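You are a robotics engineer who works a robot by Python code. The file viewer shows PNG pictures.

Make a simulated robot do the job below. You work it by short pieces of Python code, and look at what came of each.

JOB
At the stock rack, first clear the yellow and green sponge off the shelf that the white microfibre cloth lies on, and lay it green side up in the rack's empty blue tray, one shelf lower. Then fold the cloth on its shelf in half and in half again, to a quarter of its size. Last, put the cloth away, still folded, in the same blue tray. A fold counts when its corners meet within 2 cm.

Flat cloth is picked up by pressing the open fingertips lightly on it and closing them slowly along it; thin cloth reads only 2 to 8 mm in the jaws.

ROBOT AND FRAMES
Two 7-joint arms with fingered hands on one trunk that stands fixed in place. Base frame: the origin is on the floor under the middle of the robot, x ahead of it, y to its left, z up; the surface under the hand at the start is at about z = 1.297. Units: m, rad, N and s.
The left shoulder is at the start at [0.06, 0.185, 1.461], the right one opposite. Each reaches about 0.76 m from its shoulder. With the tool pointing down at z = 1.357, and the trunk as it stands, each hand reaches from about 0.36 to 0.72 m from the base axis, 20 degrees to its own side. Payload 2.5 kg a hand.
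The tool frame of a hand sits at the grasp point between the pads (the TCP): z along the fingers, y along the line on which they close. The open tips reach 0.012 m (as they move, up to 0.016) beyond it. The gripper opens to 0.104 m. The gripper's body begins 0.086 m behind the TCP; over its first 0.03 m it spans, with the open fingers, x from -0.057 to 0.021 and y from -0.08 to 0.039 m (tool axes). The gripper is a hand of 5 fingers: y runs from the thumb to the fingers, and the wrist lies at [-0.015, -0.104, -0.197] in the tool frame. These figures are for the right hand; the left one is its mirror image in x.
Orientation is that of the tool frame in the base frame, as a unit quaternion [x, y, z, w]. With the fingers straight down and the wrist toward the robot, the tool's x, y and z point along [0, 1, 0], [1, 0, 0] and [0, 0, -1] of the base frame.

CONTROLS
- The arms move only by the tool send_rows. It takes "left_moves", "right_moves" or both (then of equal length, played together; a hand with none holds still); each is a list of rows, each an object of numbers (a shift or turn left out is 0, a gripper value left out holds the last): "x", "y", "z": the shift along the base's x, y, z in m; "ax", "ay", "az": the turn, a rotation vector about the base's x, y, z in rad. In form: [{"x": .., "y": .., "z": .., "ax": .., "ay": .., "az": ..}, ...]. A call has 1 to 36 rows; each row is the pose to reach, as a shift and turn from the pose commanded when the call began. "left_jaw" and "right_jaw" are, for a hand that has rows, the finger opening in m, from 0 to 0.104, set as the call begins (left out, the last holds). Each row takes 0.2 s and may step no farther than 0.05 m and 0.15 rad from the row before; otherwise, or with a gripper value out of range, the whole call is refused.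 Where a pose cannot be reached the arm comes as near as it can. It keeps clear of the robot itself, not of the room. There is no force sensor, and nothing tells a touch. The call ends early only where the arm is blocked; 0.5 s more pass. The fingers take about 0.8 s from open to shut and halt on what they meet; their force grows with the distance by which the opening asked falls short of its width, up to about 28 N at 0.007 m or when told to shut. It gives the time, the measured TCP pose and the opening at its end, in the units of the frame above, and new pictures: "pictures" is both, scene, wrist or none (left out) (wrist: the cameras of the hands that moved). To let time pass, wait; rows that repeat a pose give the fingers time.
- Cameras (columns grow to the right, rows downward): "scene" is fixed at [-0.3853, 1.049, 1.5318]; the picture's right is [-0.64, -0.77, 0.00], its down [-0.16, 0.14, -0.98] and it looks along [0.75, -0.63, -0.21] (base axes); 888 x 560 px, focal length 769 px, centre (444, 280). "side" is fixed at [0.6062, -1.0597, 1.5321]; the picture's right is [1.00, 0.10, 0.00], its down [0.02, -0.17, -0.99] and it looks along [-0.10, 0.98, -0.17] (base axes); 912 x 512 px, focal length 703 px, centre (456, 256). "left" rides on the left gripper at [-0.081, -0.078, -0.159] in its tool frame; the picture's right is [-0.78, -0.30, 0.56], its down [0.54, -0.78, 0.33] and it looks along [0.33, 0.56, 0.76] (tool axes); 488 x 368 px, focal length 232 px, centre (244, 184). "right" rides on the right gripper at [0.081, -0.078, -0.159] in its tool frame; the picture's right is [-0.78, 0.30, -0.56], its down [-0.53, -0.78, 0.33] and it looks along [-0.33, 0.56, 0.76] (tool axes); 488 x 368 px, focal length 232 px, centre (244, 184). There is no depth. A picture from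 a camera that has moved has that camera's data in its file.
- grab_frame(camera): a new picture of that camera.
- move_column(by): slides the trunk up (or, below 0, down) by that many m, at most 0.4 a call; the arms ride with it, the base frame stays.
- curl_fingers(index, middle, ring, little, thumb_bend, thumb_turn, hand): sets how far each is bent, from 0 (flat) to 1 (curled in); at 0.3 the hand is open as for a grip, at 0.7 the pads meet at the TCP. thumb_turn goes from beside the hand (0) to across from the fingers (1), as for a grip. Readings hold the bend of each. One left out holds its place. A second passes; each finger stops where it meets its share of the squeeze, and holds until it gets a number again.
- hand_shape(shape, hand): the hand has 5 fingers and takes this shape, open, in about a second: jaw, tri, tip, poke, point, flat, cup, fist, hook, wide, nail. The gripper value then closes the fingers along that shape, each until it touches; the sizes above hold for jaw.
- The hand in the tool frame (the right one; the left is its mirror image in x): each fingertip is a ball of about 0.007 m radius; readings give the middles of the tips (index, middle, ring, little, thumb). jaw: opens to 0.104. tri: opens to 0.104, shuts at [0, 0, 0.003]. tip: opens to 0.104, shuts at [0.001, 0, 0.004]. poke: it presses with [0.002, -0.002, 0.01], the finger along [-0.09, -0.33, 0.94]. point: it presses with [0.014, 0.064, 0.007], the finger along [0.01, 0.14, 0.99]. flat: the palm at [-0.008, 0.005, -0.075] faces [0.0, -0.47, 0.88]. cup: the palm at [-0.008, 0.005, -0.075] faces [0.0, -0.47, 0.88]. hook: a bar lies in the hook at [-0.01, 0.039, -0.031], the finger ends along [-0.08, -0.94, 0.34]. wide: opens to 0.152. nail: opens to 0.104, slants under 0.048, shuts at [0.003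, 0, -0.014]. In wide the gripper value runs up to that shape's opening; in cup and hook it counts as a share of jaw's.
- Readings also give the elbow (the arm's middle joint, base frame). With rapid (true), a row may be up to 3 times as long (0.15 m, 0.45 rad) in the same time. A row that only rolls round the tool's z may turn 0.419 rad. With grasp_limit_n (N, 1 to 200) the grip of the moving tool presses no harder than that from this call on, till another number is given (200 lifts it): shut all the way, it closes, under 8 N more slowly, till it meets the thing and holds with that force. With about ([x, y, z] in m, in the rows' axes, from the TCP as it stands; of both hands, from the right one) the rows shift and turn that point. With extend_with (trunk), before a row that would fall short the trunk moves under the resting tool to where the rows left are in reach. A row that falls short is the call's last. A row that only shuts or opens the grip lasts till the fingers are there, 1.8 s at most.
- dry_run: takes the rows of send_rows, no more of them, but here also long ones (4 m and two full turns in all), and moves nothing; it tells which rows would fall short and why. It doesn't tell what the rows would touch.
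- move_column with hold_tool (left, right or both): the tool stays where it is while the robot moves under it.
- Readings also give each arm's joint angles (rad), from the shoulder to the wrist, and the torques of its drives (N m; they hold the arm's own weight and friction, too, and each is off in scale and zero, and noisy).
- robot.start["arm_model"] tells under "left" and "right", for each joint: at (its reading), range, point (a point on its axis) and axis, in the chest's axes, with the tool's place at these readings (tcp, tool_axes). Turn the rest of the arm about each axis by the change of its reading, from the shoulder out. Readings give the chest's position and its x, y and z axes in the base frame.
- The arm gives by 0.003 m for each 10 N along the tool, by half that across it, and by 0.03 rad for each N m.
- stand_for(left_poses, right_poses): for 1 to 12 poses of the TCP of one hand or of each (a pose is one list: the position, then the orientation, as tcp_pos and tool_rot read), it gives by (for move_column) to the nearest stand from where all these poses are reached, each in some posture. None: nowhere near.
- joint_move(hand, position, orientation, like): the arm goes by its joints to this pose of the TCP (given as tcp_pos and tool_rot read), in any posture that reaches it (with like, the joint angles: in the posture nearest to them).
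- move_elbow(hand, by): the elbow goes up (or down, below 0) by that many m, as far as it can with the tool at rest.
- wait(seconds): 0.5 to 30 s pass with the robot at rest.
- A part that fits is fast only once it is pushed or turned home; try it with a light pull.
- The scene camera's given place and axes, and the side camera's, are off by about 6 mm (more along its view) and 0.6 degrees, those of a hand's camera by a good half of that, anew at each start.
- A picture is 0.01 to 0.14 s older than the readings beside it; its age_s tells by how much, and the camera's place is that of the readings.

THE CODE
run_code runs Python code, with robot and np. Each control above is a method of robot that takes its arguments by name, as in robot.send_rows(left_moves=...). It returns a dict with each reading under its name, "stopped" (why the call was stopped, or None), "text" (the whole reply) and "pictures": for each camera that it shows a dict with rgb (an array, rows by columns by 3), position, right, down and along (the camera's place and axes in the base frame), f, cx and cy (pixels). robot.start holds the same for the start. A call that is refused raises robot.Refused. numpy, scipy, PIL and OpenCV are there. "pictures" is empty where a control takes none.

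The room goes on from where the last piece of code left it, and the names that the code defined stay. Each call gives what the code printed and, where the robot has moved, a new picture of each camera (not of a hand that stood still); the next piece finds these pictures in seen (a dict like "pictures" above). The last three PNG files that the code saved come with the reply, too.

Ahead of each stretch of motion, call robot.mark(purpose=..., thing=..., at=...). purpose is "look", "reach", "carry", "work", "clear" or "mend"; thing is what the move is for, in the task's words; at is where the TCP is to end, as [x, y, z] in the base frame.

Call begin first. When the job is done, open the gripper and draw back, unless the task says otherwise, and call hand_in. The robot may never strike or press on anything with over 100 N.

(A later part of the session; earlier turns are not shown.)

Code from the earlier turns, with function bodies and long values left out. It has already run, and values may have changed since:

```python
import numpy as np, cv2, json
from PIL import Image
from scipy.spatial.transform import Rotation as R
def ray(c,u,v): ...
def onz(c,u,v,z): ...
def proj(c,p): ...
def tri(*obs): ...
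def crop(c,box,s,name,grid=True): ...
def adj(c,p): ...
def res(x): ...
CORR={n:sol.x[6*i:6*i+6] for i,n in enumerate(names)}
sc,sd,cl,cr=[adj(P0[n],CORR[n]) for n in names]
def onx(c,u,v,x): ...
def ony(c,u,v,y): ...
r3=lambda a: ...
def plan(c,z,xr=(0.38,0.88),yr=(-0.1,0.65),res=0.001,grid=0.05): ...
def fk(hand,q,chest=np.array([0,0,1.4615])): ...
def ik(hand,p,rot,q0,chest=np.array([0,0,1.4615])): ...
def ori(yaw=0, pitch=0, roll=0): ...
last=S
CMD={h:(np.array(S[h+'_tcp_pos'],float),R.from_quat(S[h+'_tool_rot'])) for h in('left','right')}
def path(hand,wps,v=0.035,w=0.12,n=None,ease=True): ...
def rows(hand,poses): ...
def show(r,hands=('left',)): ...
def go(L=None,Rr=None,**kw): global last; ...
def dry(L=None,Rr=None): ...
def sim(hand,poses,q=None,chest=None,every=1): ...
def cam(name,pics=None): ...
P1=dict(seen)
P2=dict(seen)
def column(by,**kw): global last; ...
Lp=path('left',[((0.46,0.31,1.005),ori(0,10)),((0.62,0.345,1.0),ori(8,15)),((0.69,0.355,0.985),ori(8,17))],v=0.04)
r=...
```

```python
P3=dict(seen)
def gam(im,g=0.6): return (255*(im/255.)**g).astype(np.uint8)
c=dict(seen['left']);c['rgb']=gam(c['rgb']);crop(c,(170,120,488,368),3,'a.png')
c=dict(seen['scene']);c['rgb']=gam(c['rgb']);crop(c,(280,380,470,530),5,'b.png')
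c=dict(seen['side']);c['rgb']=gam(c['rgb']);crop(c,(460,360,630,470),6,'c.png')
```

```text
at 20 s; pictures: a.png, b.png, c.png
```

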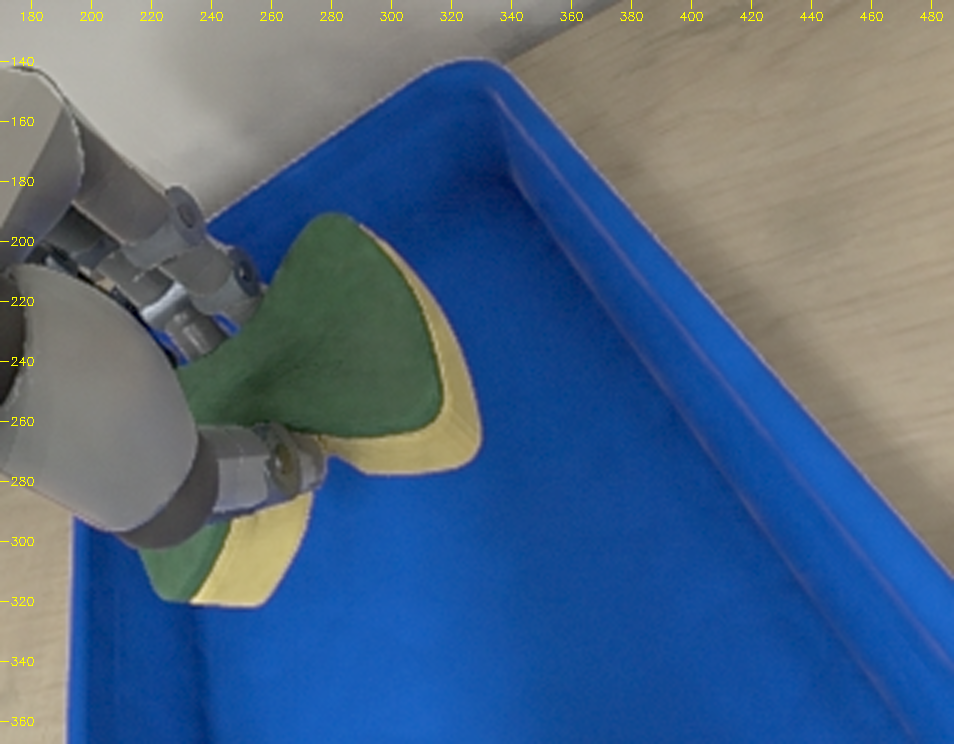

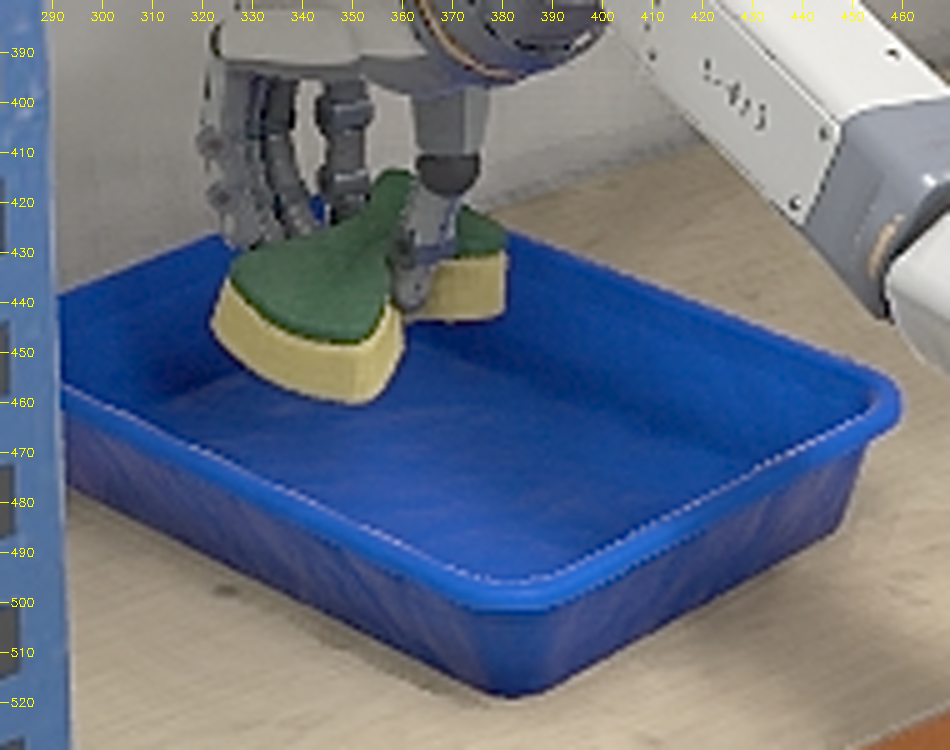

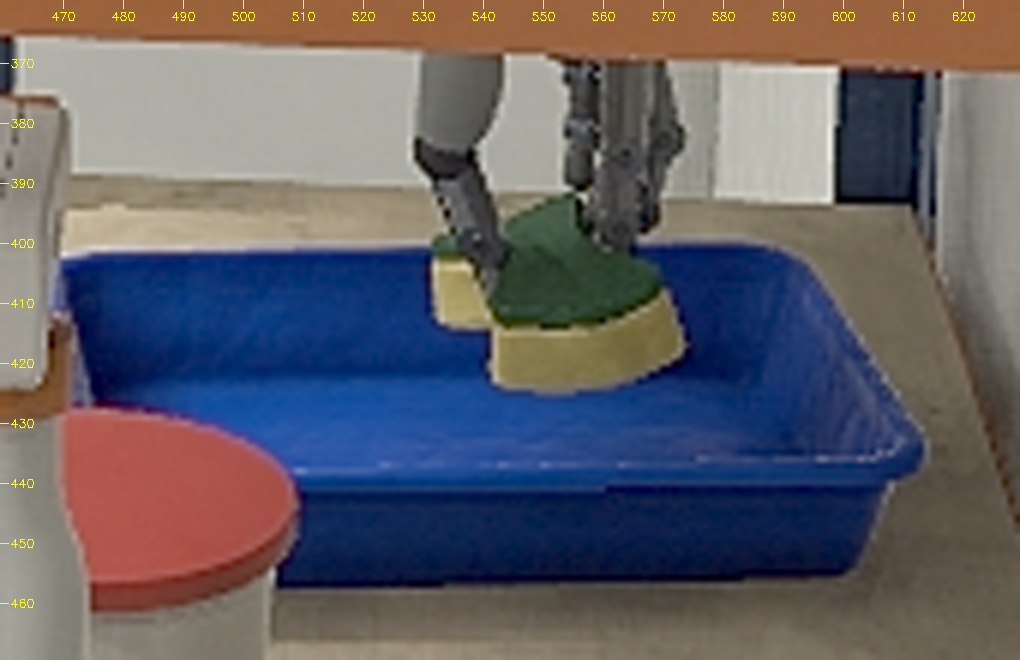

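```python
c1,c2,c3=cam('left'),cam('scene'),cam('side')
print('sponge near-right bottom',tri((c1,328,272),(c2,380,442.5),(c3,543,423.5)))
print('sponge near-left bottom',tri((c1,256,320),(c2,353,460),(c3,533,413.5)))
print('sponge far-right top',tri((c1,280,191),(c3,570,405)), 'far-left bottom',tri((c2,322,444),(c3,553,402)))
print('thumb tip',proj(c2,[0.656,0.348,0.971]),proj(c3,[0.656,0.348,0.971]))
for zz in(0.890,0.895,0.90):
    print(zz,'left wall foot: left cam',r3(onz(c1,238,365,zz)),r3(onz(c1,233,325,zz)),' side',r3(onz(c3,515,422.5,zz)),r3(onz(c3,585,421.5,zz)))
    print('   right foot scene',r3(onz(c2,400,463,zz)),r3(onz(c2,365,447,zz)),'far foot',r3(onz(c2,320,455,zz)),'outer right foot side',r3(onz(c3,510,457.5,zz)),r3(onz(c3,598,455.5,zz)),'outer near foot',r3(onz(c2,390,518,zz)),r3(onz(c2,445,487,zz)),'outer left',r3(onz(c2,372,517,zz)),r3(onz(c2,295,478,zz)))
c1g=dict(c1);c1g['rgb']=gam(c1['rgb']);c2g=dict(c2);c2g['rgb']=gam(c2['rgb'])
Image.fromarray(np.hstack([plan(c1g,0.944,xr=(0.45,0.85),yr=(0.18,0.52),res=0.0006),plan(c2g,0.944,xr=(0.45,0.85),yr=(0.18,0.52),res=0.0006)])).save('a.png')
```

```text
sponge near-right bottom (array([0.6559, 0.3105, 0.9508]), [0.0032, 0.001, 0.0023])
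sponge near-left bottom (array([0.6375, 0.3794, 0.9444]), [0.003, 0.0022, 0.0014])
sponge far-right top (array([0.7108, 0.3197, 0.9885]), [0.002, 0.002]) far-left bottom (array([0.6846, 0.4098, 0.964 ]), [0.0045, 0.0045])
thumb tip [362.61999245 438.09718588] [541.71825365 407.42142568]
0.89 left wall foot: left cam [0.615 0.441 0.89 ] [0.651 0.448 0.89 ]  side [0.601 0.454 0.89 ] [0.759 0.478 0.89 ]
   right foot scene [0.67  0.257 0.89 ] [0.769 0.267 0.89 ] far foot [0.795 0.353 0.89 ] outer right foot side [0.593 0.276 0.89 ] [0.771 0.306 0.89 ] outer near foot [0.524 0.387 0.89 ] [0.546 0.253 0.89 ] outer left [0.545 0.408 0.89 ] [0.743 0.435 0.89 ]
0.895 left wall foot: left cam [0.614 0.437 0.895] [0.649 0.444 0.895]  side [0.601 0.442 0.895] [0.758 0.466 0.895]
   right foot scene [0.662 0.263 0.895] [0.76  0.273 0.895] far foot [0.786 0.358 0.895] outer right foot side [0.593 0.266 0.895] [0.77  0.295 0.895] outer near foot [0.517 0.393 0.895] [0.539 0.259 0.895] outer left [0.538 0.413 0.895] [0.734 0.44  0.895]
0.9 left wall foot: left cam [0.614 0.432 0.9  ] [0.648 0.44  0.9  ]  side [0.601 0.43  0.9  ] [0.757 0.454 0.9  ]
   right foot scene [0.654 0.269 0.9  ] [0.751 0.279 0.9  ] far foot [0.776 0.363 0.9  ] outer right foot side [0.593 0.256 0.9  ] [0.769 0.284 0.9  ] outer near foot [0.51  0.398 0.9  ] [0.531 0.265 0.9  ] outer left [0.531 0.418 0.9  ] [0.726 0.445 0.9  ]
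at 20 s; pictures: a.png
```

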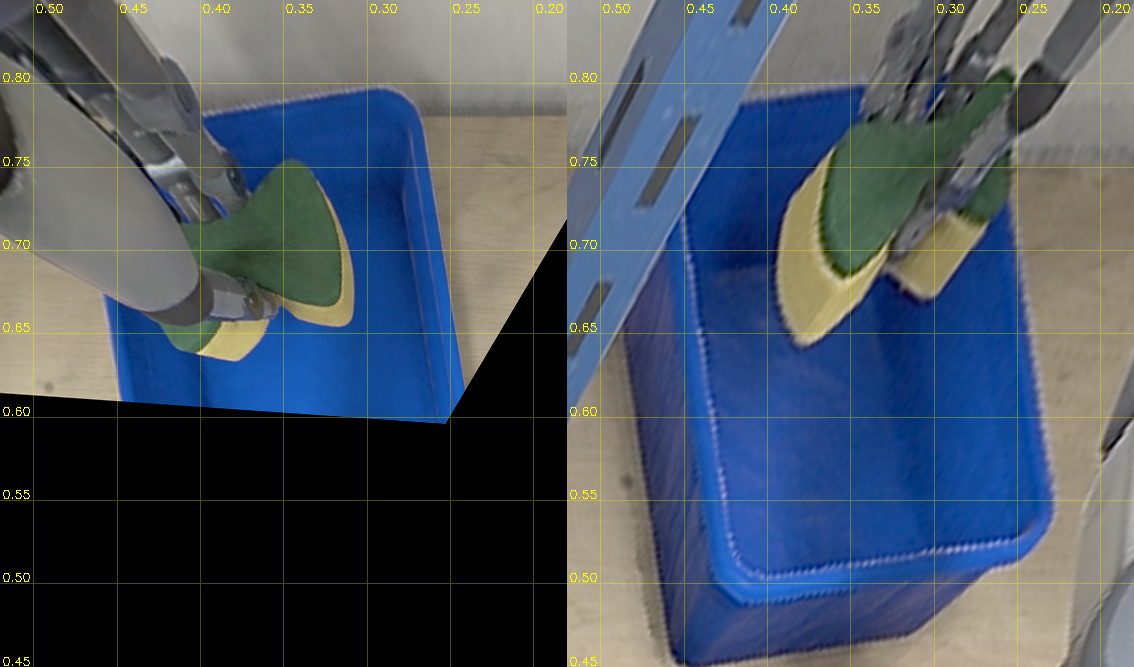

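```python
Lp=path('left',[((0.706,0.36,0.96),ori(8,17)),((0.71,0.361,0.931),ori(8,16))],v=0.018,n=5)
r=dry(Lp)
if 'would fall short' not in r['text']:
    r=go(Lp)
    robot.mark(purpose='clear',thing='yellow and green sponge',at=[0.68,0.355,1.0])
    r=go([CMD['left']]*2,left_jaw=0.045)
    r=go([CMD['left']]*2,left_jaw=0.086)
print(r['left_fingertips'])
```

```text
every row is in reach
left fingertips at the last pose, as now bent (base frame): [[0.714, 0.355, 0.928], [0.711, 0.373, 0.926], [0.709, 0.389, 0.93], [0.703, 0.402, 0.943], [0.676, 0.354, 0.918]]
t 21.2 stopped None chest [0.0005, -0.0, 1.0937]
left tcp [0.7115, 0.3608, 0.9331] cmd [0.71  0.361 0.931] roterr [-0.001 -0.004 -0.001] w 0.0077 elbow [0.2992, 0.3107, 1.0607]
  q [1.381, 0.518, -0.792, 0.525, 0.867, -0.812, 0.026] tau [10.76, 1.6, 1.73, 2.11, -0.11, 0.39, -0.03]
t 22.7 stopped None chest [0.0007, 0.0001, 1.0937]
left tcp [0.71, 0.3609, 0.9307] cmd [0.71  0.361 0.931] roterr [ 0.    -0.003  0.003] w 0.0467 elbow [0.2994, 0.3049, 1.0581]
  q [1.377, 0.52, -0.792, 0.525, 0.867, -0.812, 0.028] tau [13.1, 1.12, 2.15, 2.99, -0.07, 0.88, 0.01]
t 23.9 stopped None chest [0.0007, 0.0001, 1.0937]
left tcp [0.71, 0.3608, 0.9308] cmd [0.71  0.361 0.931] roterr [ 0.    -0.003  0.003] w 0.0856 elbow [0.2994, 0.3049, 1.0581]
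  q [1.377, 0.52, -0.792, 0.525, 0.867, -0.812, 0.028] tau [12.82, 1.11, 2.14, 2.99, -0.06, 0.87, 0.02]
[[-0.006, 0.0493, 0.004], [0.0106, 0.0497, 0.0046], [0.0275, 0.0509, 0.0005], [0.0427, 0.0486, -0.0147], [-0.0004, -0.0511, 0.0028]]
at 24 s; pictures: scene, left, side
```

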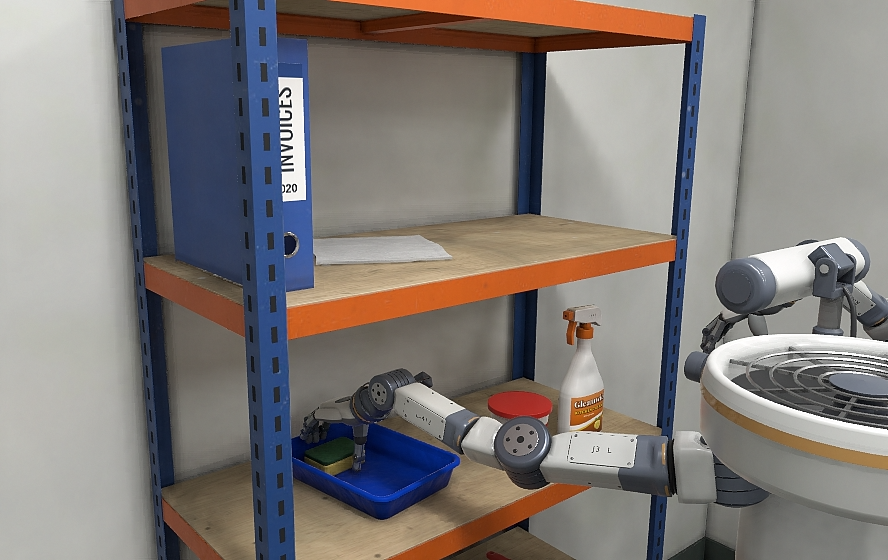

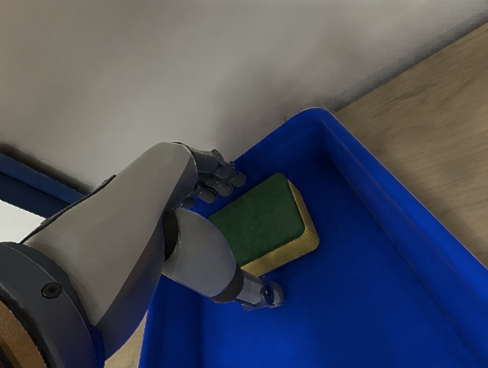

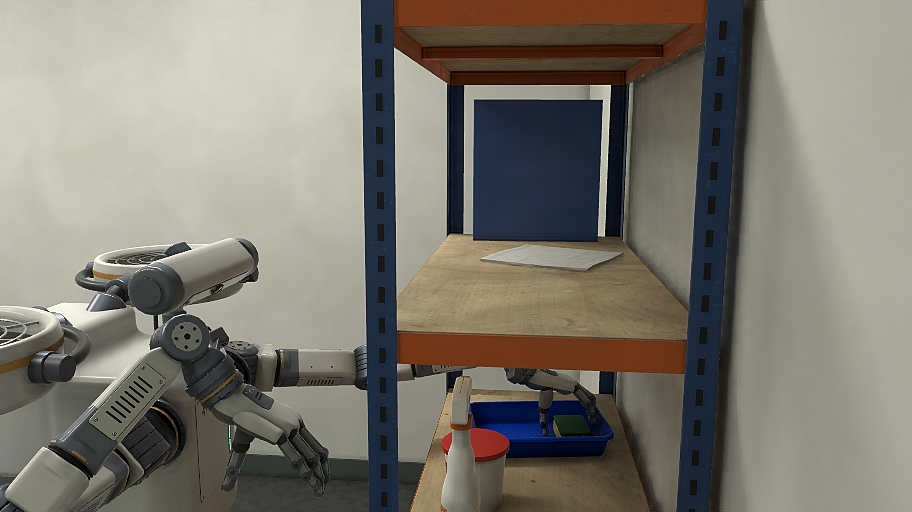

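```python
P4=dict(seen)
def stretch(c,lo=90,hi=220):
    d=dict(c);d['rgb']=np.clip((np.array(c['rgb']).astype(float)-lo)*255/(hi-lo),0,255).astype(np.uint8);return d
def avg(name,n=6):
    fs=[robot.grab_frame(camera=name)['pictures'][name] for i in range(n)]
    d=dict(fs[0]);d['rgb']=np.mean([f['rgb'] for f in fs],0).astype(np.uint8);return d
crop(stretch(P2['left'],60,220),(140,45,260,170),8,'a.png')
crop(stretch(P4['scene'],60,200),(305,225,465,275),8,'b.png')
crop(stretch(P4['side'],40,180),(470,235,630,280),8,'c.png')
Image.fromarray(plan(cam('left'),0.929,xr=(0.6,0.85),yr=(0.22,0.48),res=0.0005)).save('d.png')
c1=cam('left');print([r3(onz(c1,u,v,0.929)) for u,v in[(281,172),(306,231),(241,266)]])
import os;os.remove('d.png')
```

```text
[array([0.754, 0.324, 0.929]), array([0.689, 0.313, 0.929]), array([0.681, 0.37 , 0.929])]
at 24 s; pictures: a.png, b.png, c.png
```

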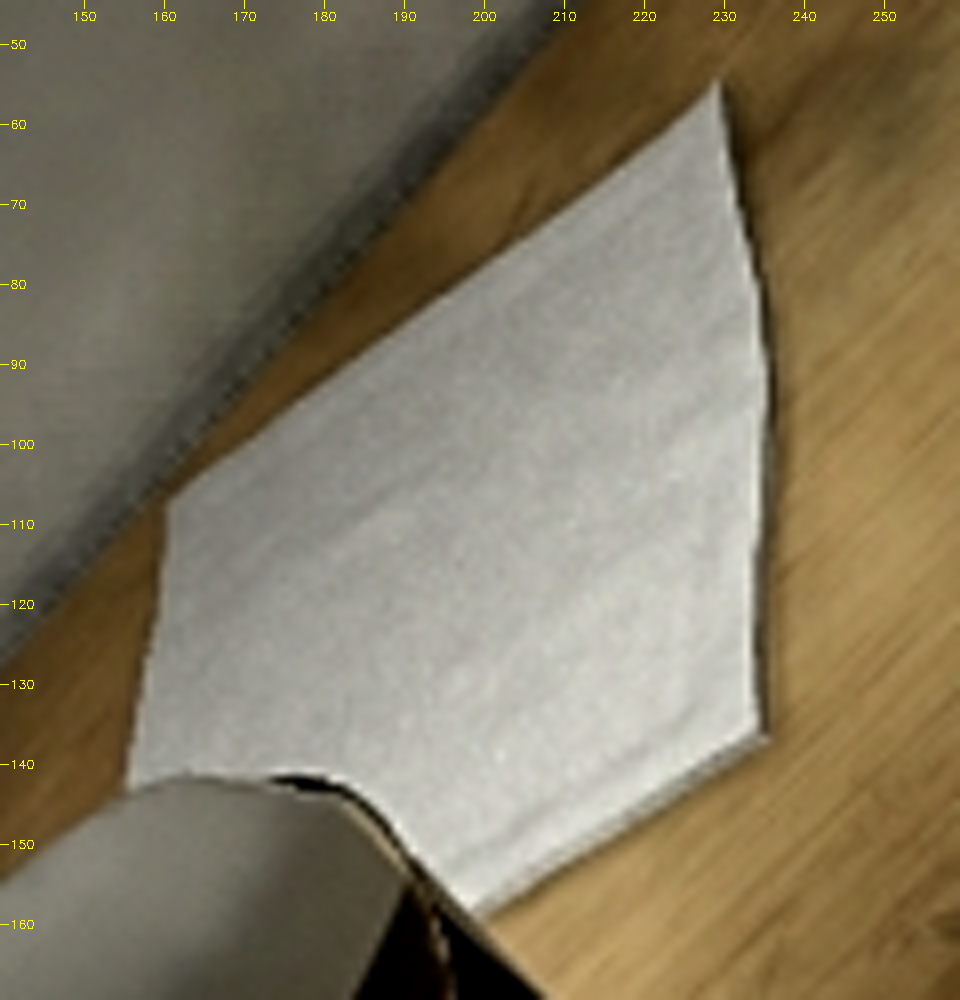

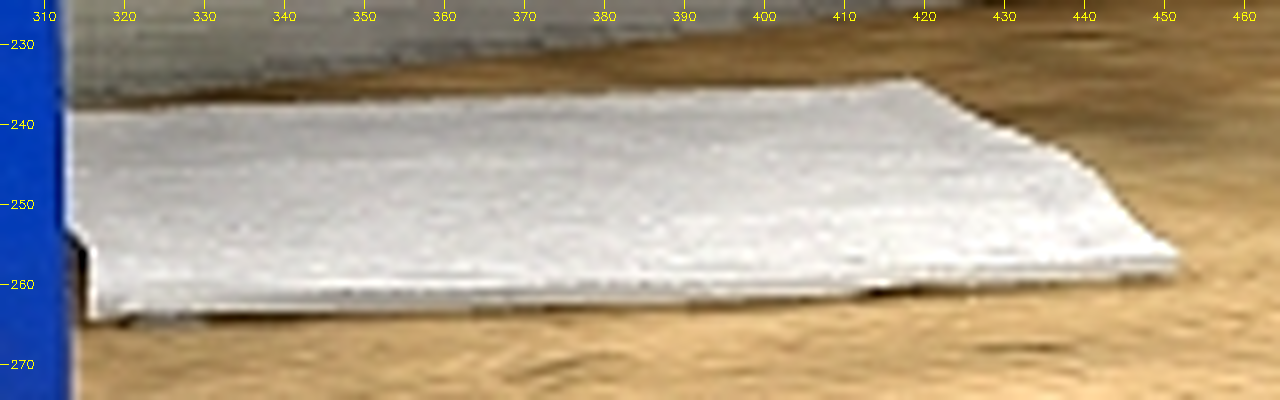

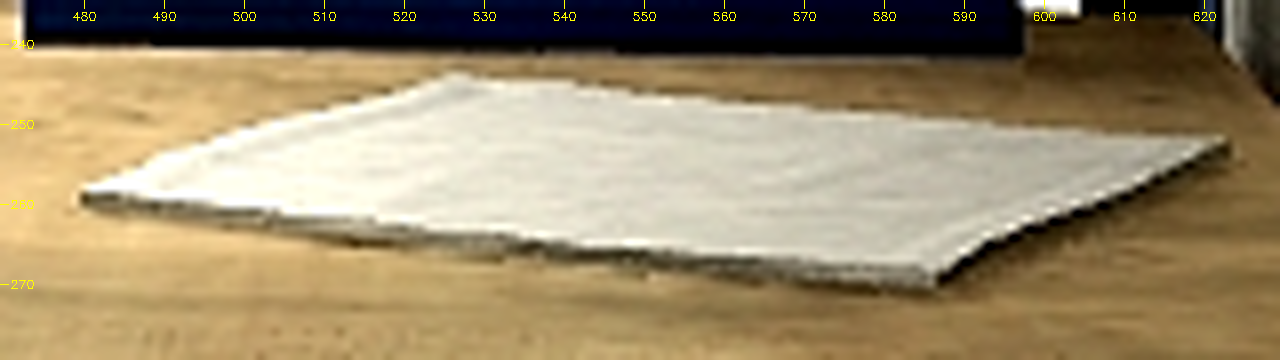

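```python
sav=dict(CMD)
Lp=path('left',[((0.70,0.358,0.985),ori(8,17)),((0.60,0.34,1.005),ori(8,14)),((0.45,0.31,1.01),ori(6,8)),((0.335,0.28,1.02),ori(5,2))],v=0.042)
q=sim('left',Lp,every=3)
ch=np.array([0,0,1.49]);dz=1.49-1.095
CMD['left']=(np.array([0.335,0.28,1.02+dz]),ori(5,2))
print('approach')
Lp=path('left',[((0.42,0.26,1.385),ori(15,6)),((0.55,0.24,1.36),ori(45,4)),((0.632,0.24,1.335),ori(66,2)),((0.632,0.24,1.308),ori(66,2))])
q=sim('left',Lp,q,ch,every=3);CMD['left']=Lp[-1]
print('drag')
Lp=path('left',[((0.60,0.21,1.33),ori(70,2)),((0.52,0.12,1.33),ori(82,2)),((0.50,0.0,1.33),ori(90,2))])
q=sim('left',Lp,q,ch,every=3);CMD['left']=Lp[-1]
print('fold')
Lp=path('left',[((0.50,0.03,1.37),ori(90,-5)),((0.50,0.09,1.385),ori(90,-15)),((0.50,0.15,1.36),ori(90,-30)),((0.50,0.17,1.325),ori(90,-45))])
q=sim('left',Lp,q,ch,every=2)
CMD.update(sav)
c=adj(P1['side'],CORR['side']);print(proj(c,P1['left']['position']),proj(c,[0.536,0.171,1.544]))
crop(P1['side'],(390,90,530,260),6,'a.png')
```

```text
0 tcp [0.709 0.36  0.952] wr [0.553 0.354 1.112] el [0.299 0.311 1.068] cam [0.602 0.264 1.083] q [ 1.4   0.54 -0.79  0.56  0.86 -0.86  0.04] e 0.000
3 tcp [0.637 0.347 1.002] wr [0.485 0.34  1.165] el [0.251 0.374 1.055] cam [0.533 0.25  1.135] q [ 1.3   0.82 -0.77  1.22  0.85 -1.18  0.35] e 0.000
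6 tcp [0.521 0.325 1.008] wr [0.38  0.323 1.182] el [0.176 0.427 1.058] cam [0.425 0.232 1.149] q [ 1.15  1.16 -0.7   1.81  1.01 -1.39  0.6 ] e 0.000
9 tcp [0.41  0.3   1.013] wr [0.285 0.303 1.198] el [0.1   0.453 1.092] cam [0.324 0.21  1.163] q [ 1.1   1.48 -0.63  2.21  1.29 -1.45  0.78] e 0.000
12 tcp [0.335 0.28  1.02 ] wr [0.223 0.285 1.213] el [0.05  0.455 1.116] cam [0.259 0.192 1.176] q [ 1.17  1.68 -0.58  2.42  1.53 -1.48  0.86] e 0.000
approach
0 tcp [0.349 0.276 1.409] wr [0.235 0.278 1.601] el [0.071 0.455 1.503] cam [0.274 0.186 1.564] q [ 1.15  1.6  -0.59  2.41  1.44 -1.52  0.92] e 0.000
3 tcp [0.436 0.257 1.381] wr [0.314 0.232 1.567] el [0.179 0.426 1.456] cam [0.373 0.15  1.532] q [ 1.18  1.15 -0.79  2.23  0.97 -1.75  1.14] e 0.000
6 tcp [0.522 0.242 1.366] wr [0.419 0.18  1.554] el [0.263 0.359 1.447] cam [0.501 0.122 1.519] q [ 1.31  0.76 -0.98  1.78  0.68 -1.91  1.3 ] e 0.000
9 tcp [0.613 0.24  1.348] wr [0.539 0.152 1.54 ] el [0.317 0.268 1.468] cam [0.635 0.125 1.503] q [ 1.45  0.38 -1.08  1.01  0.51 -1.8   1.37] e 0.000
12 tcp [0.632 0.24  1.308] wr [0.573 0.144 1.501] el [0.327 0.224 1.467] cam [0.672 0.131 1.464] q [ 1.45  0.21 -1.11  0.65  0.46 -1.68  1.44] e 0.000
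drag
0 tcp [0.623 0.232 1.316] wr [0.566 0.135 1.51 ] el [0.326 0.228 1.466] cam [0.665 0.123 1.473] q [ 1.45  0.23 -1.1   0.74  0.47 -1.75  1.48] e 0.000
3 tcp [0.559 0.173 1.33 ] wr [0.516 0.069 1.523] el [0.325 0.243 1.494] cam [0.616 0.071 1.486] q [ 1.58  0.29 -1.44  1.1   0.89 -2.01  1.95] e 0.000
6 tcp [0.513 0.096 1.33 ] wr [ 0.486 -0.013  1.523] el [0.326 0.193 1.538] cam [0.585 0.005 1.486] q [ 1.76  0.1  -1.77  1.12  1.36 -2.01  2.36] e 0.000
9 tcp [0.5   0.012 1.33 ] wr [ 0.484 -0.099  1.523] el [0.311 0.096 1.538] cam [ 0.58  -0.073  1.486] q [ 1.79 -0.27 -1.91  0.7   1.57 -2.01  2.39] e 0.000
10 tcp [0.5  0.   1.33] wr [ 0.485 -0.111  1.523] el [0.304 0.076 1.533] cam [ 0.581 -0.084  1.486] q [ 1.78 -0.34 -1.95  0.58  1.59 -2.01  2.35] e 0.000
fold
0 tcp [0.5   0.007 1.344] wr [ 0.485 -0.098  1.542] el [0.309 0.094 1.548] cam [ 0.581 -0.071  1.503] q [ 1.83 -0.27 -1.92  0.68  1.62 -2.01  2.38] e 0.000
2 tcp [0.5   0.051 1.378] wr [ 0.485 -0.023  1.589] el [0.315 0.175 1.58 ] cam [ 0.581 -0.002  1.547] q [ 1.93  0.03 -1.82  1.01  1.69 -1.96  2.44] e 0.000
4 tcp [0.5   0.112 1.381] wr [0.485 0.081 1.602] el [0.302 0.265 1.58 ] cam [0.581 0.093 1.557] q [ 1.94  0.37 -1.76  1.26  1.71 -1.85  2.4 ] e 0.000
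6 tcp [0.5   0.154 1.355] wr [0.485 0.171 1.578] el [0.279 0.33  1.555] cam [0.581 0.173 1.532] q [ 1.87  0.64 -1.72  1.38  1.74 -1.7   2.3 ] e 0.000
8 tcp [0.5   0.169 1.331] wr [0.485 0.227 1.546] el [0.262 0.361 1.53 ] cam [0.581 0.22  1.5  ] q [ 1.78  0.78 -1.69  1.4   1.79 -1.56  2.19] e 0.000
9 tcp [0.5   0.17  1.325] wr [0.485 0.236 1.538] el [0.259 0.365 1.525] cam [0.581 0.227 1.493] q [ 1.75  0.8  -1.68  1.4   1.81 -1.54  2.17] e 0.000
[422.5522573  147.73459264] [483.9052164  127.75913069]
at 24 s; pictures: a.png
```

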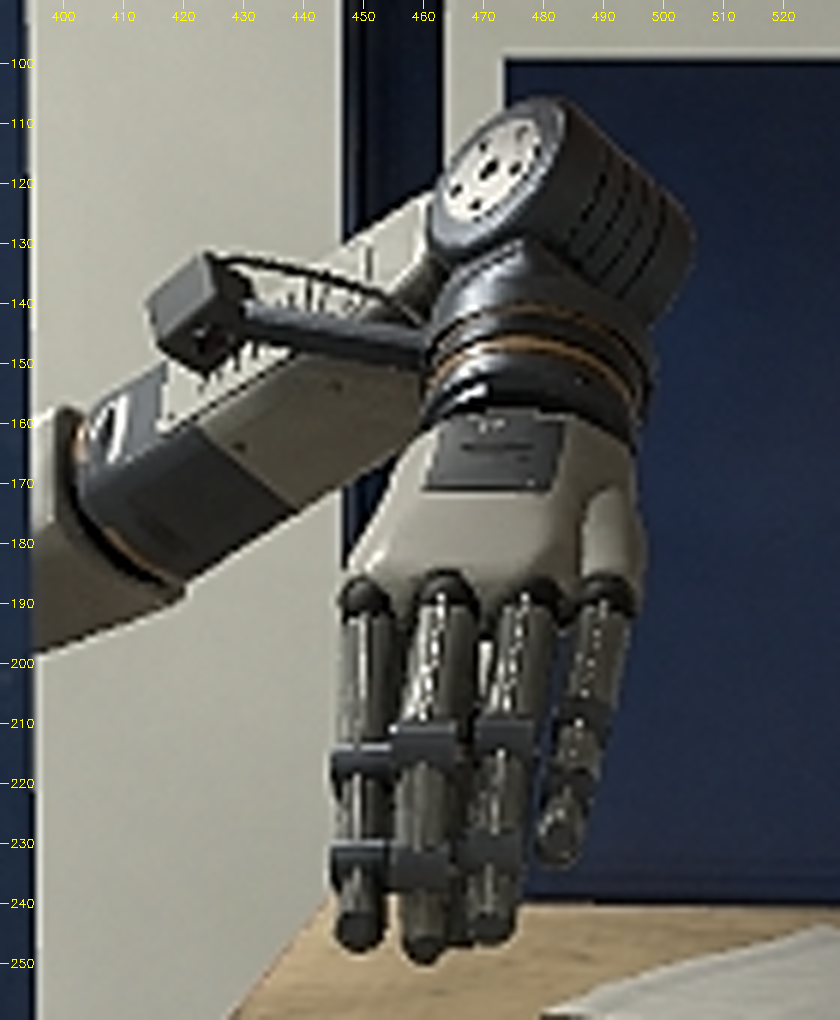

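```python
robot.mark(purpose='clear',thing='yellow and green sponge',at=[0.325,0.28,1.0])
Lp=path('left',[((0.703,0.359,0.985),ori(8,16)),((0.60,0.34,1.002),ori(6,13)),((0.45,0.31,1.005),ori(0,7)),((0.325,0.28,1.0),ori(-5,2))],v=0.042)
r=dry(Lp)
if 'would fall short' not in r['text']:
    r=go(Lp)
    if not r['stopped']:
        robot.mark(purpose='reach',thing='white microfibre cloth',at=[0.63,0.238,1.311])
        r=column(0.385)
        Lp=path('left',[((0.45,0.26,1.375),ori(-12,3)),((0.60,0.24,1.35),ori(-22,2)),((0.63,0.238,1.322),ori(-24,1.1))],v=0.04)
        sim('left',Lp,every=3)
        r=dry(Lp)
        if 'would fall short' not in r['text']: r=go(Lp,left_jaw=0.104,grasp_limit_n=200)
print(r['left_fingertips'])
```

```text
every row is in reach
left fingertips at the last pose, as now bent (base frame): [[0.375, 0.27, 0.998], [0.376, 0.287, 0.998], [0.378, 0.304, 1.002], [0.376, 0.319, 1.016], [0.275, 0.284, 0.995]]
t 27.0 stopped None chest [-0.0013, 0.0005, 1.0954]
left tcp [0.3246, 0.2801, 0.9996] cmd [0.325 0.28  1.   ] roterr [ 0.003 -0.003  0.001] w 0.0848 elbow [-0.002, 0.4452, 1.143]
  q [1.065, 1.906, -0.651, 2.449, 1.63, -1.143, 0.621] tau [2.54, 3.02, 3.68, -2.37, -0.39, 0.57, -0.03]
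t 31.9 stopped None chest [-0.001, -0.0003, 1.4808]
left tcp [0.3259, 0.279, 1.3849] cmd [0.325 0.28  1.385] roterr [ 0.001 -0.002  0.004] w 0.0848 elbow [0.003, 0.4459, 1.529]
  q [1.086, 1.894, -0.67, 2.447, 1.621, -1.155, 0.625] tau [3.0, 2.7, 4.05, -2.21, -0.38, 0.47, -0.04]
right tcp [0.2901, -0.2391, 1.4701] cmd [ 0.29 -0.24  1.47] roterr [ 0.006  0.    -0.003] w 0.1035 elbow [0.0876, -0.4531, 1.5098]
  q [2.189, 1.499, -1.22, 2.344, -1.267, 1.724, -2.393] tau [3.47, -4.78, 2.39, -2.05, -0.49, -0.55, -0.02]
0 tcp [0.34  0.277 1.384] wr [0.231 0.304 1.577] el [0.023 0.45  1.519] cam [0.249 0.205 1.54 ] q [ 1.06  1.8  -0.64  2.4   1.58 -1.2   0.62] e 0.000
3 tcp [0.437 0.262 1.376] wr [0.328 0.299 1.568] el [0.14  0.442 1.457] cam [0.337 0.199 1.531] q [ 1.11  1.31 -0.69  2.07  1.34 -1.39  0.49] e 0.000
6 tcp [0.541 0.247 1.364] wr [0.439 0.295 1.557] el [0.227 0.392 1.438] cam [0.436 0.195 1.52 ] q [ 1.25  0.93 -0.81  1.57  1.22 -1.38  0.18] e 0.000
9 tcp [0.622 0.238 1.332] wr [0.528 0.296 1.526] el [0.283 0.332 1.443] cam [0.515 0.197 1.489] q [ 1.35  0.63 -0.87  1.01  1.21 -1.27 -0.18] e 0.000
10 tcp [0.63  0.238 1.322] wr [0.537 0.296 1.517] el [0.289 0.323 1.443] cam [0.523 0.197 1.479] q [ 1.35  0.59 -0.87  0.92  1.21 -1.25 -0.24] e 0.000
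every row is in reach
left fingertips at the last pose, as now bent (base frame): [[0.674, 0.212, 1.319], [0.681, 0.227, 1.319], [0.688, 0.243, 1.323], [0.691, 0.258, 1.338], [0.584, 0.258, 1.318]]
t 34.5 stopped None chest [-0.001, -0.0004, 1.4809]
left tcp [0.6301, 0.2368, 1.3214] cmd [0.63  0.238 1.322] roterr [0.001 0.002 0.001] w 0.0982 elbow [0.2904, 0.3168, 1.4349]
  q [1.319, 0.567, -0.782, 0.927, 1.14, -1.285, -0.25] tau [11.86, 1.53, 3.58, 2.44, 0.11, 0.76, 0.0]
[[-0.0064, 0.0567, 0.0034], [0.0115, 0.0595, 0.0046], [0.0278, 0.0603, 0.0001], [0.0427, 0.0566, -0.0174], [0.0002, -0.0586, 0.002]]
at 34 s; pictures: scene, right, left, side
```

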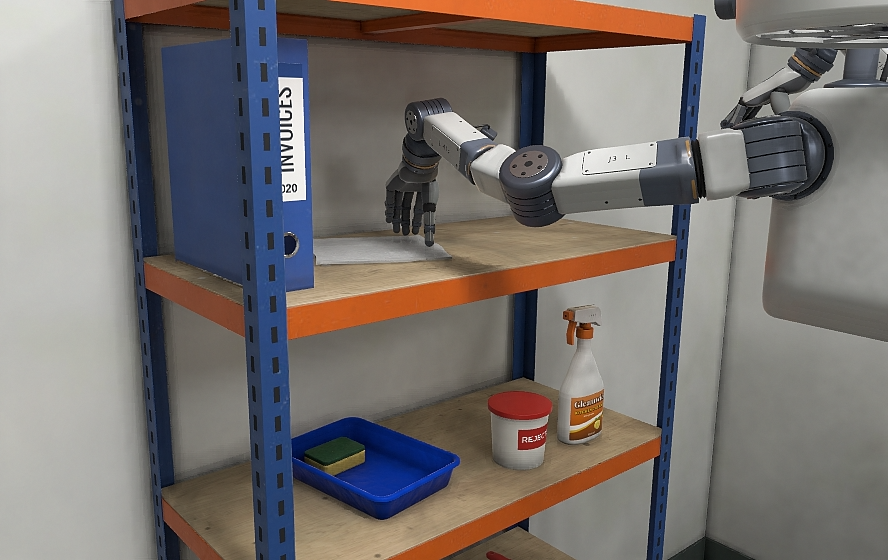

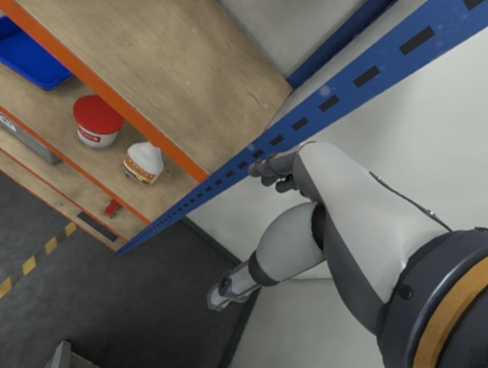

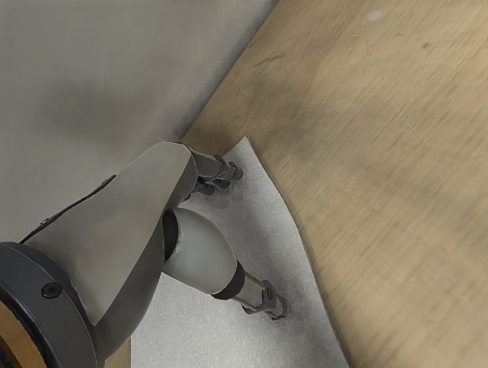

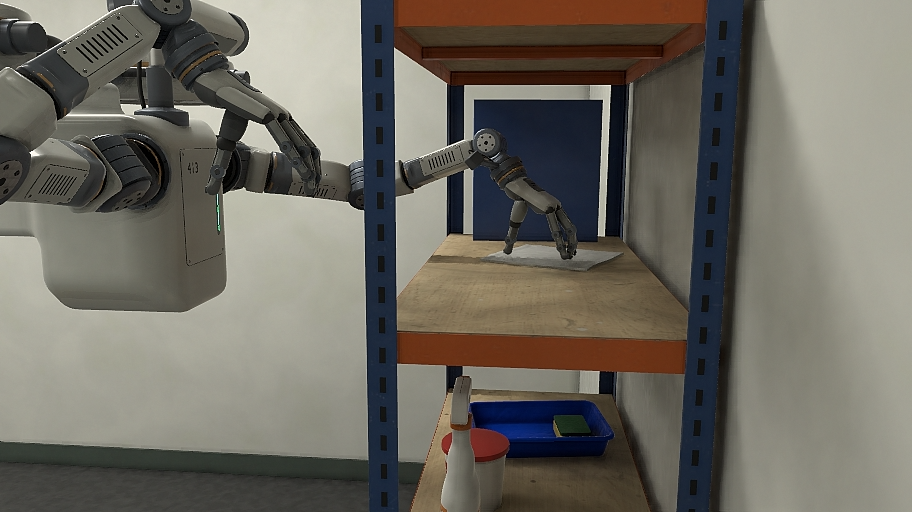

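```python
P5=dict(seen)
c1=cam('left')
print('A',tri((c1,245.7,135.5),(cr,146.5,57.5),(cl,291.3,47.3),(sd,586.5,268)),tri((c1,245.7,135.5),(sd,586.5,268)))
print('spot2',tri((c1,375,16),(cr,209.3,128),(sd,568,290.3)))
def tips(r,h='left'):
    return np.array(r[h+'_tcp_pos'])+R.from_quat(r[h+'_tool_rot']).apply(np.array(r[h+'_fingertips']))
print(np.round(tips(last),4))
r=go(path('left',[((0.63,0.238,1.3105),ori(-24,1.1))],n=3))
print(r['left_fingertips']);print(np.round(tips(r),4))
```

```text
A (array([0.7196, 0.1697, 1.3026]), [0.0017, 0.0006, 0.0008, 0.0007]) (array([0.7193, 0.1706, 1.3022]), [0.0011, 0.0011])
spot2 (array([0.6776, 0.0091, 1.2967]), [0.0015, 0.0006, 0.0009])
[[0.6794 0.2079 1.319 ]
 [0.6892 0.2232 1.3178]
 [0.6965 0.2378 1.3224]
 [0.6989 0.253  1.3398]
 [0.5767 0.2607 1.3184]]
t 35.4 stopped None chest [-0.0011, -0.0003, 1.4809]
left tcp [0.63, 0.2371, 1.3109] cmd [0.63   0.238  1.3105] roterr [-0.     0.     0.001] w 0.0982 elbow [0.2885, 0.3167, 1.4274]
  q [1.295, 0.572, -0.78, 0.935, 1.136, -1.262, -0.25] tau [11.43, 1.61, 3.37, 2.47, 0.11, 0.67, -0.01]
[[-0.0064, 0.0567, 0.0034], [0.0115, 0.0595, 0.0046], [0.0278, 0.0603, 0.0001], [0.0427, 0.0566, -0.0174], [0.0002, -0.0586, 0.002]]
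[[0.6793 0.2082 1.3086]
 [0.6891 0.2235 1.3074]
 [0.6964 0.2381 1.3119]
 [0.6987 0.2533 1.3294]
 [0.5766 0.261  1.3078]]
at 35 s; pictures: scene, left, side
```

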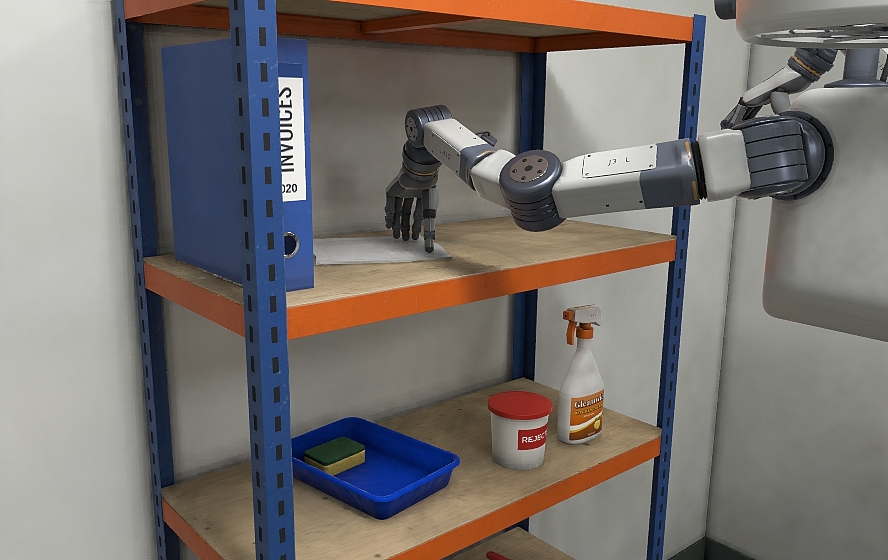

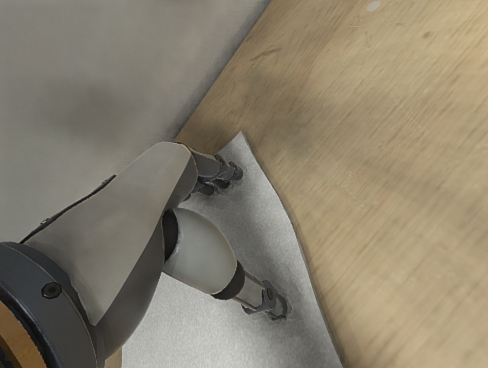

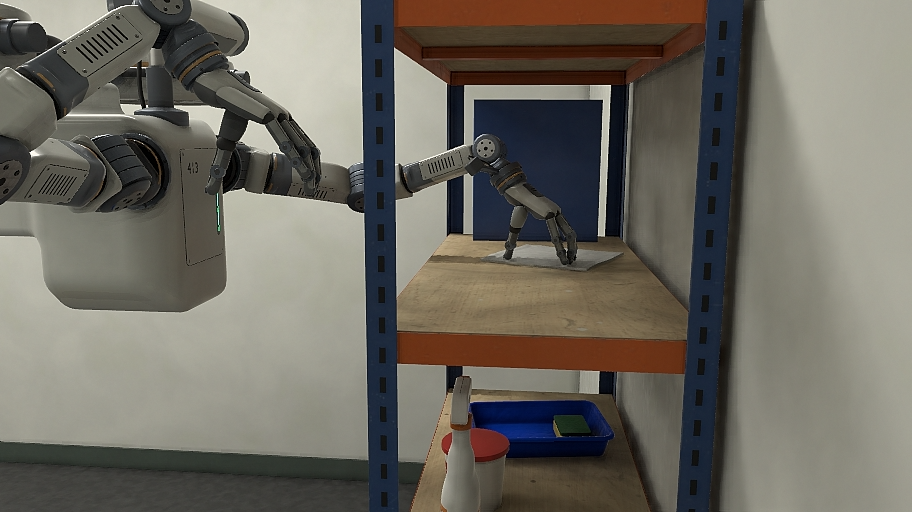

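```python
r=go(path('left',[((0.63,0.238,1.308),ori(-24,1.1))],n=1))
print(r['left_fingertips']);print(np.round(tips(r),4))
```

```text
t 35.7 stopped None chest [-0.0013, -0.0004, 1.4809]
left tcp [0.631, 0.2373, 1.3103] cmd [0.63  0.238 1.308] roterr [-0.001 -0.002  0.001] w 0.0982 elbow [0.2904, 0.322, 1.4312]
  q [1.292, 0.572, -0.78, 0.937, 1.136, -1.258, -0.248] tau [9.86, 1.47, 2.87, 2.19, 0.03, 0.42, 0.01]
[[-0.0064, 0.0567, 0.0034], [0.0115, 0.0595, 0.0046], [0.0278, 0.0603, 0.0001], [0.0427, 0.0566, -0.0174], [0.0002, -0.0586, 0.002]]
[[0.6803 0.2084 1.3081]
 [0.6901 0.2237 1.307 ]
 [0.6974 0.2383 1.3115]
 [0.6997 0.2535 1.3289]
 [0.5776 0.2612 1.307 ]]
at 36 s; pictures: scene, side
```

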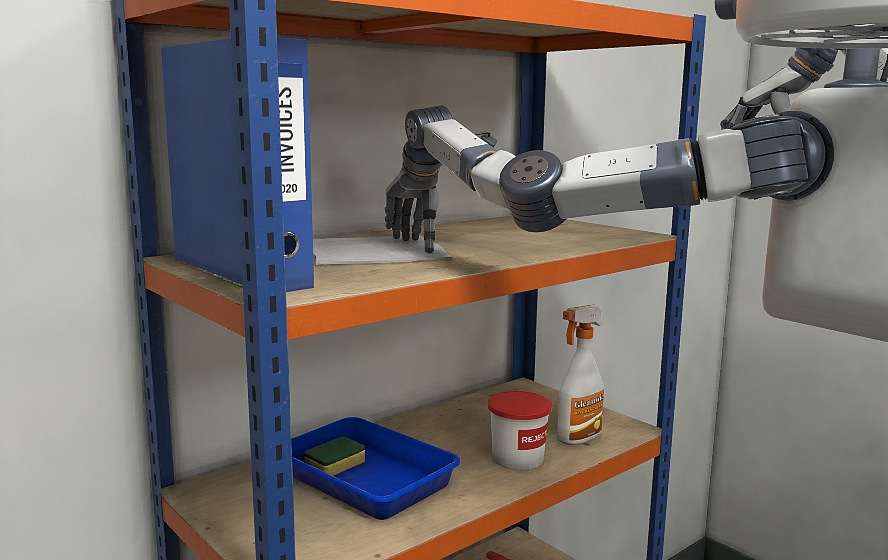

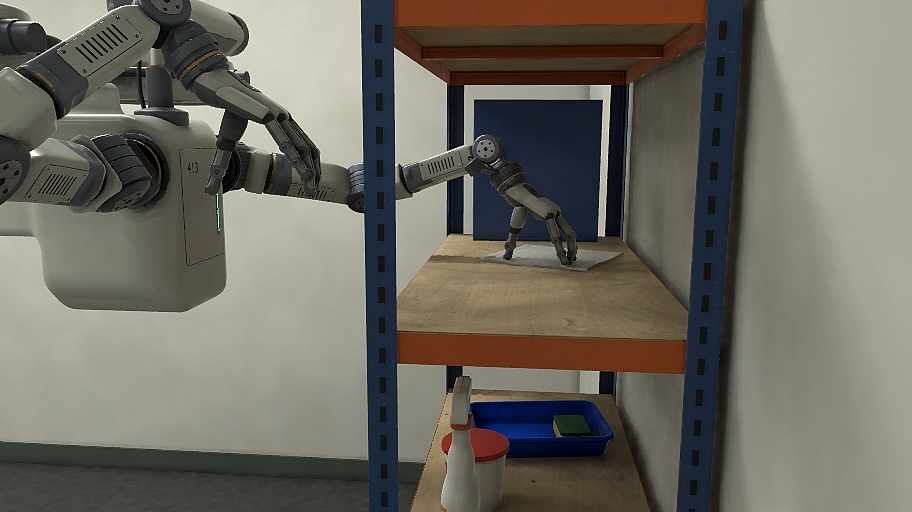

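```python
robot.mark(purpose='work',thing='white microfibre cloth',at=[0.502,0.01,1.307])
Lp=path('left',[((0.615,0.228,1.307),ori(-22,1.1)),((0.555,0.175,1.307),ori(-12,1.1))],v=0.016)
r=go(Lp)
print(r['left_fingertips']);print(np.round(tips(r),4))
```

```text
t 37.9 stopped None chest [-0.001, 0.001, 1.4815]
left tcp [0.5568, 0.176, 1.3092] cmd [0.555 0.175 1.307] roterr [ 0.002 -0.001 -0.   ] w 0.0937 elbow [0.2563, 0.3509, 1.4065]
  q [1.138, 0.726, -0.848, 1.616, 0.937, -1.393, 0.456] tau [7.47, 1.45, 3.1, 1.36, -0.08, 0.33, 0.07]
[[-0.0064, 0.0567, 0.0034], [0.0115, 0.0595, 0.0046], [0.0278, 0.0603, 0.0001], [0.0434, 0.0561, -0.0192], [-0.0017, -0.0564, 0.0022]]
[[0.611  0.1579 1.3069]
 [0.6175 0.1749 1.3058]
 [0.6216 0.1906 1.3103]
 [0.6203 0.2068 1.3296]
 [0.5013 0.1861 1.3059]]
at 38 s; pictures: scene, left, side
```

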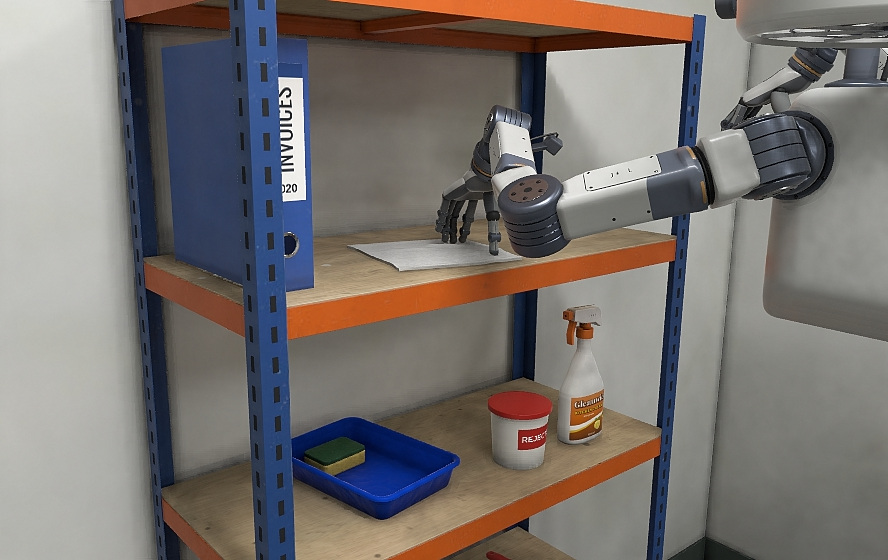

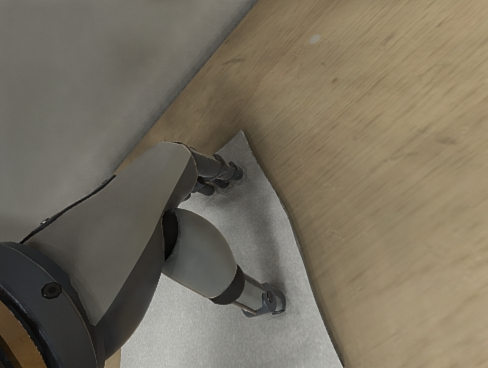

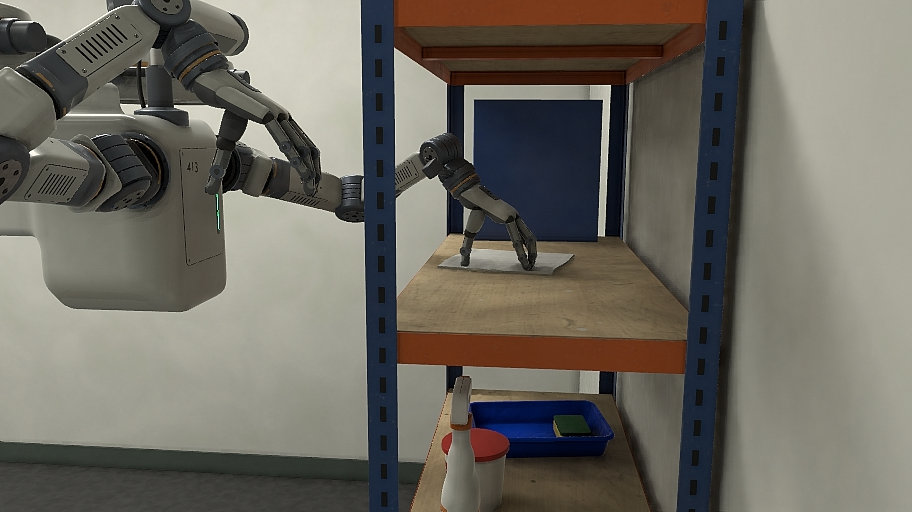

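```python
P6=dict(seen)
kw=dict(xr=(0.36,0.80),yr=(-0.05,0.45),res=0.0009)
Image.fromarray(np.hstack([plan(cam('scene'),1.3005,**kw),plan(cam('side'),1.3005,**kw)])).save('a.png')
Image.fromarray(plan(cam('left'),1.3005,**kw)).save('b.png')
crop(stretch(seen['scene'],40,220),(335,225,545,285),6,'c.png')
```

```text
at 38 s; pictures: a.png, b.png, c.png
```

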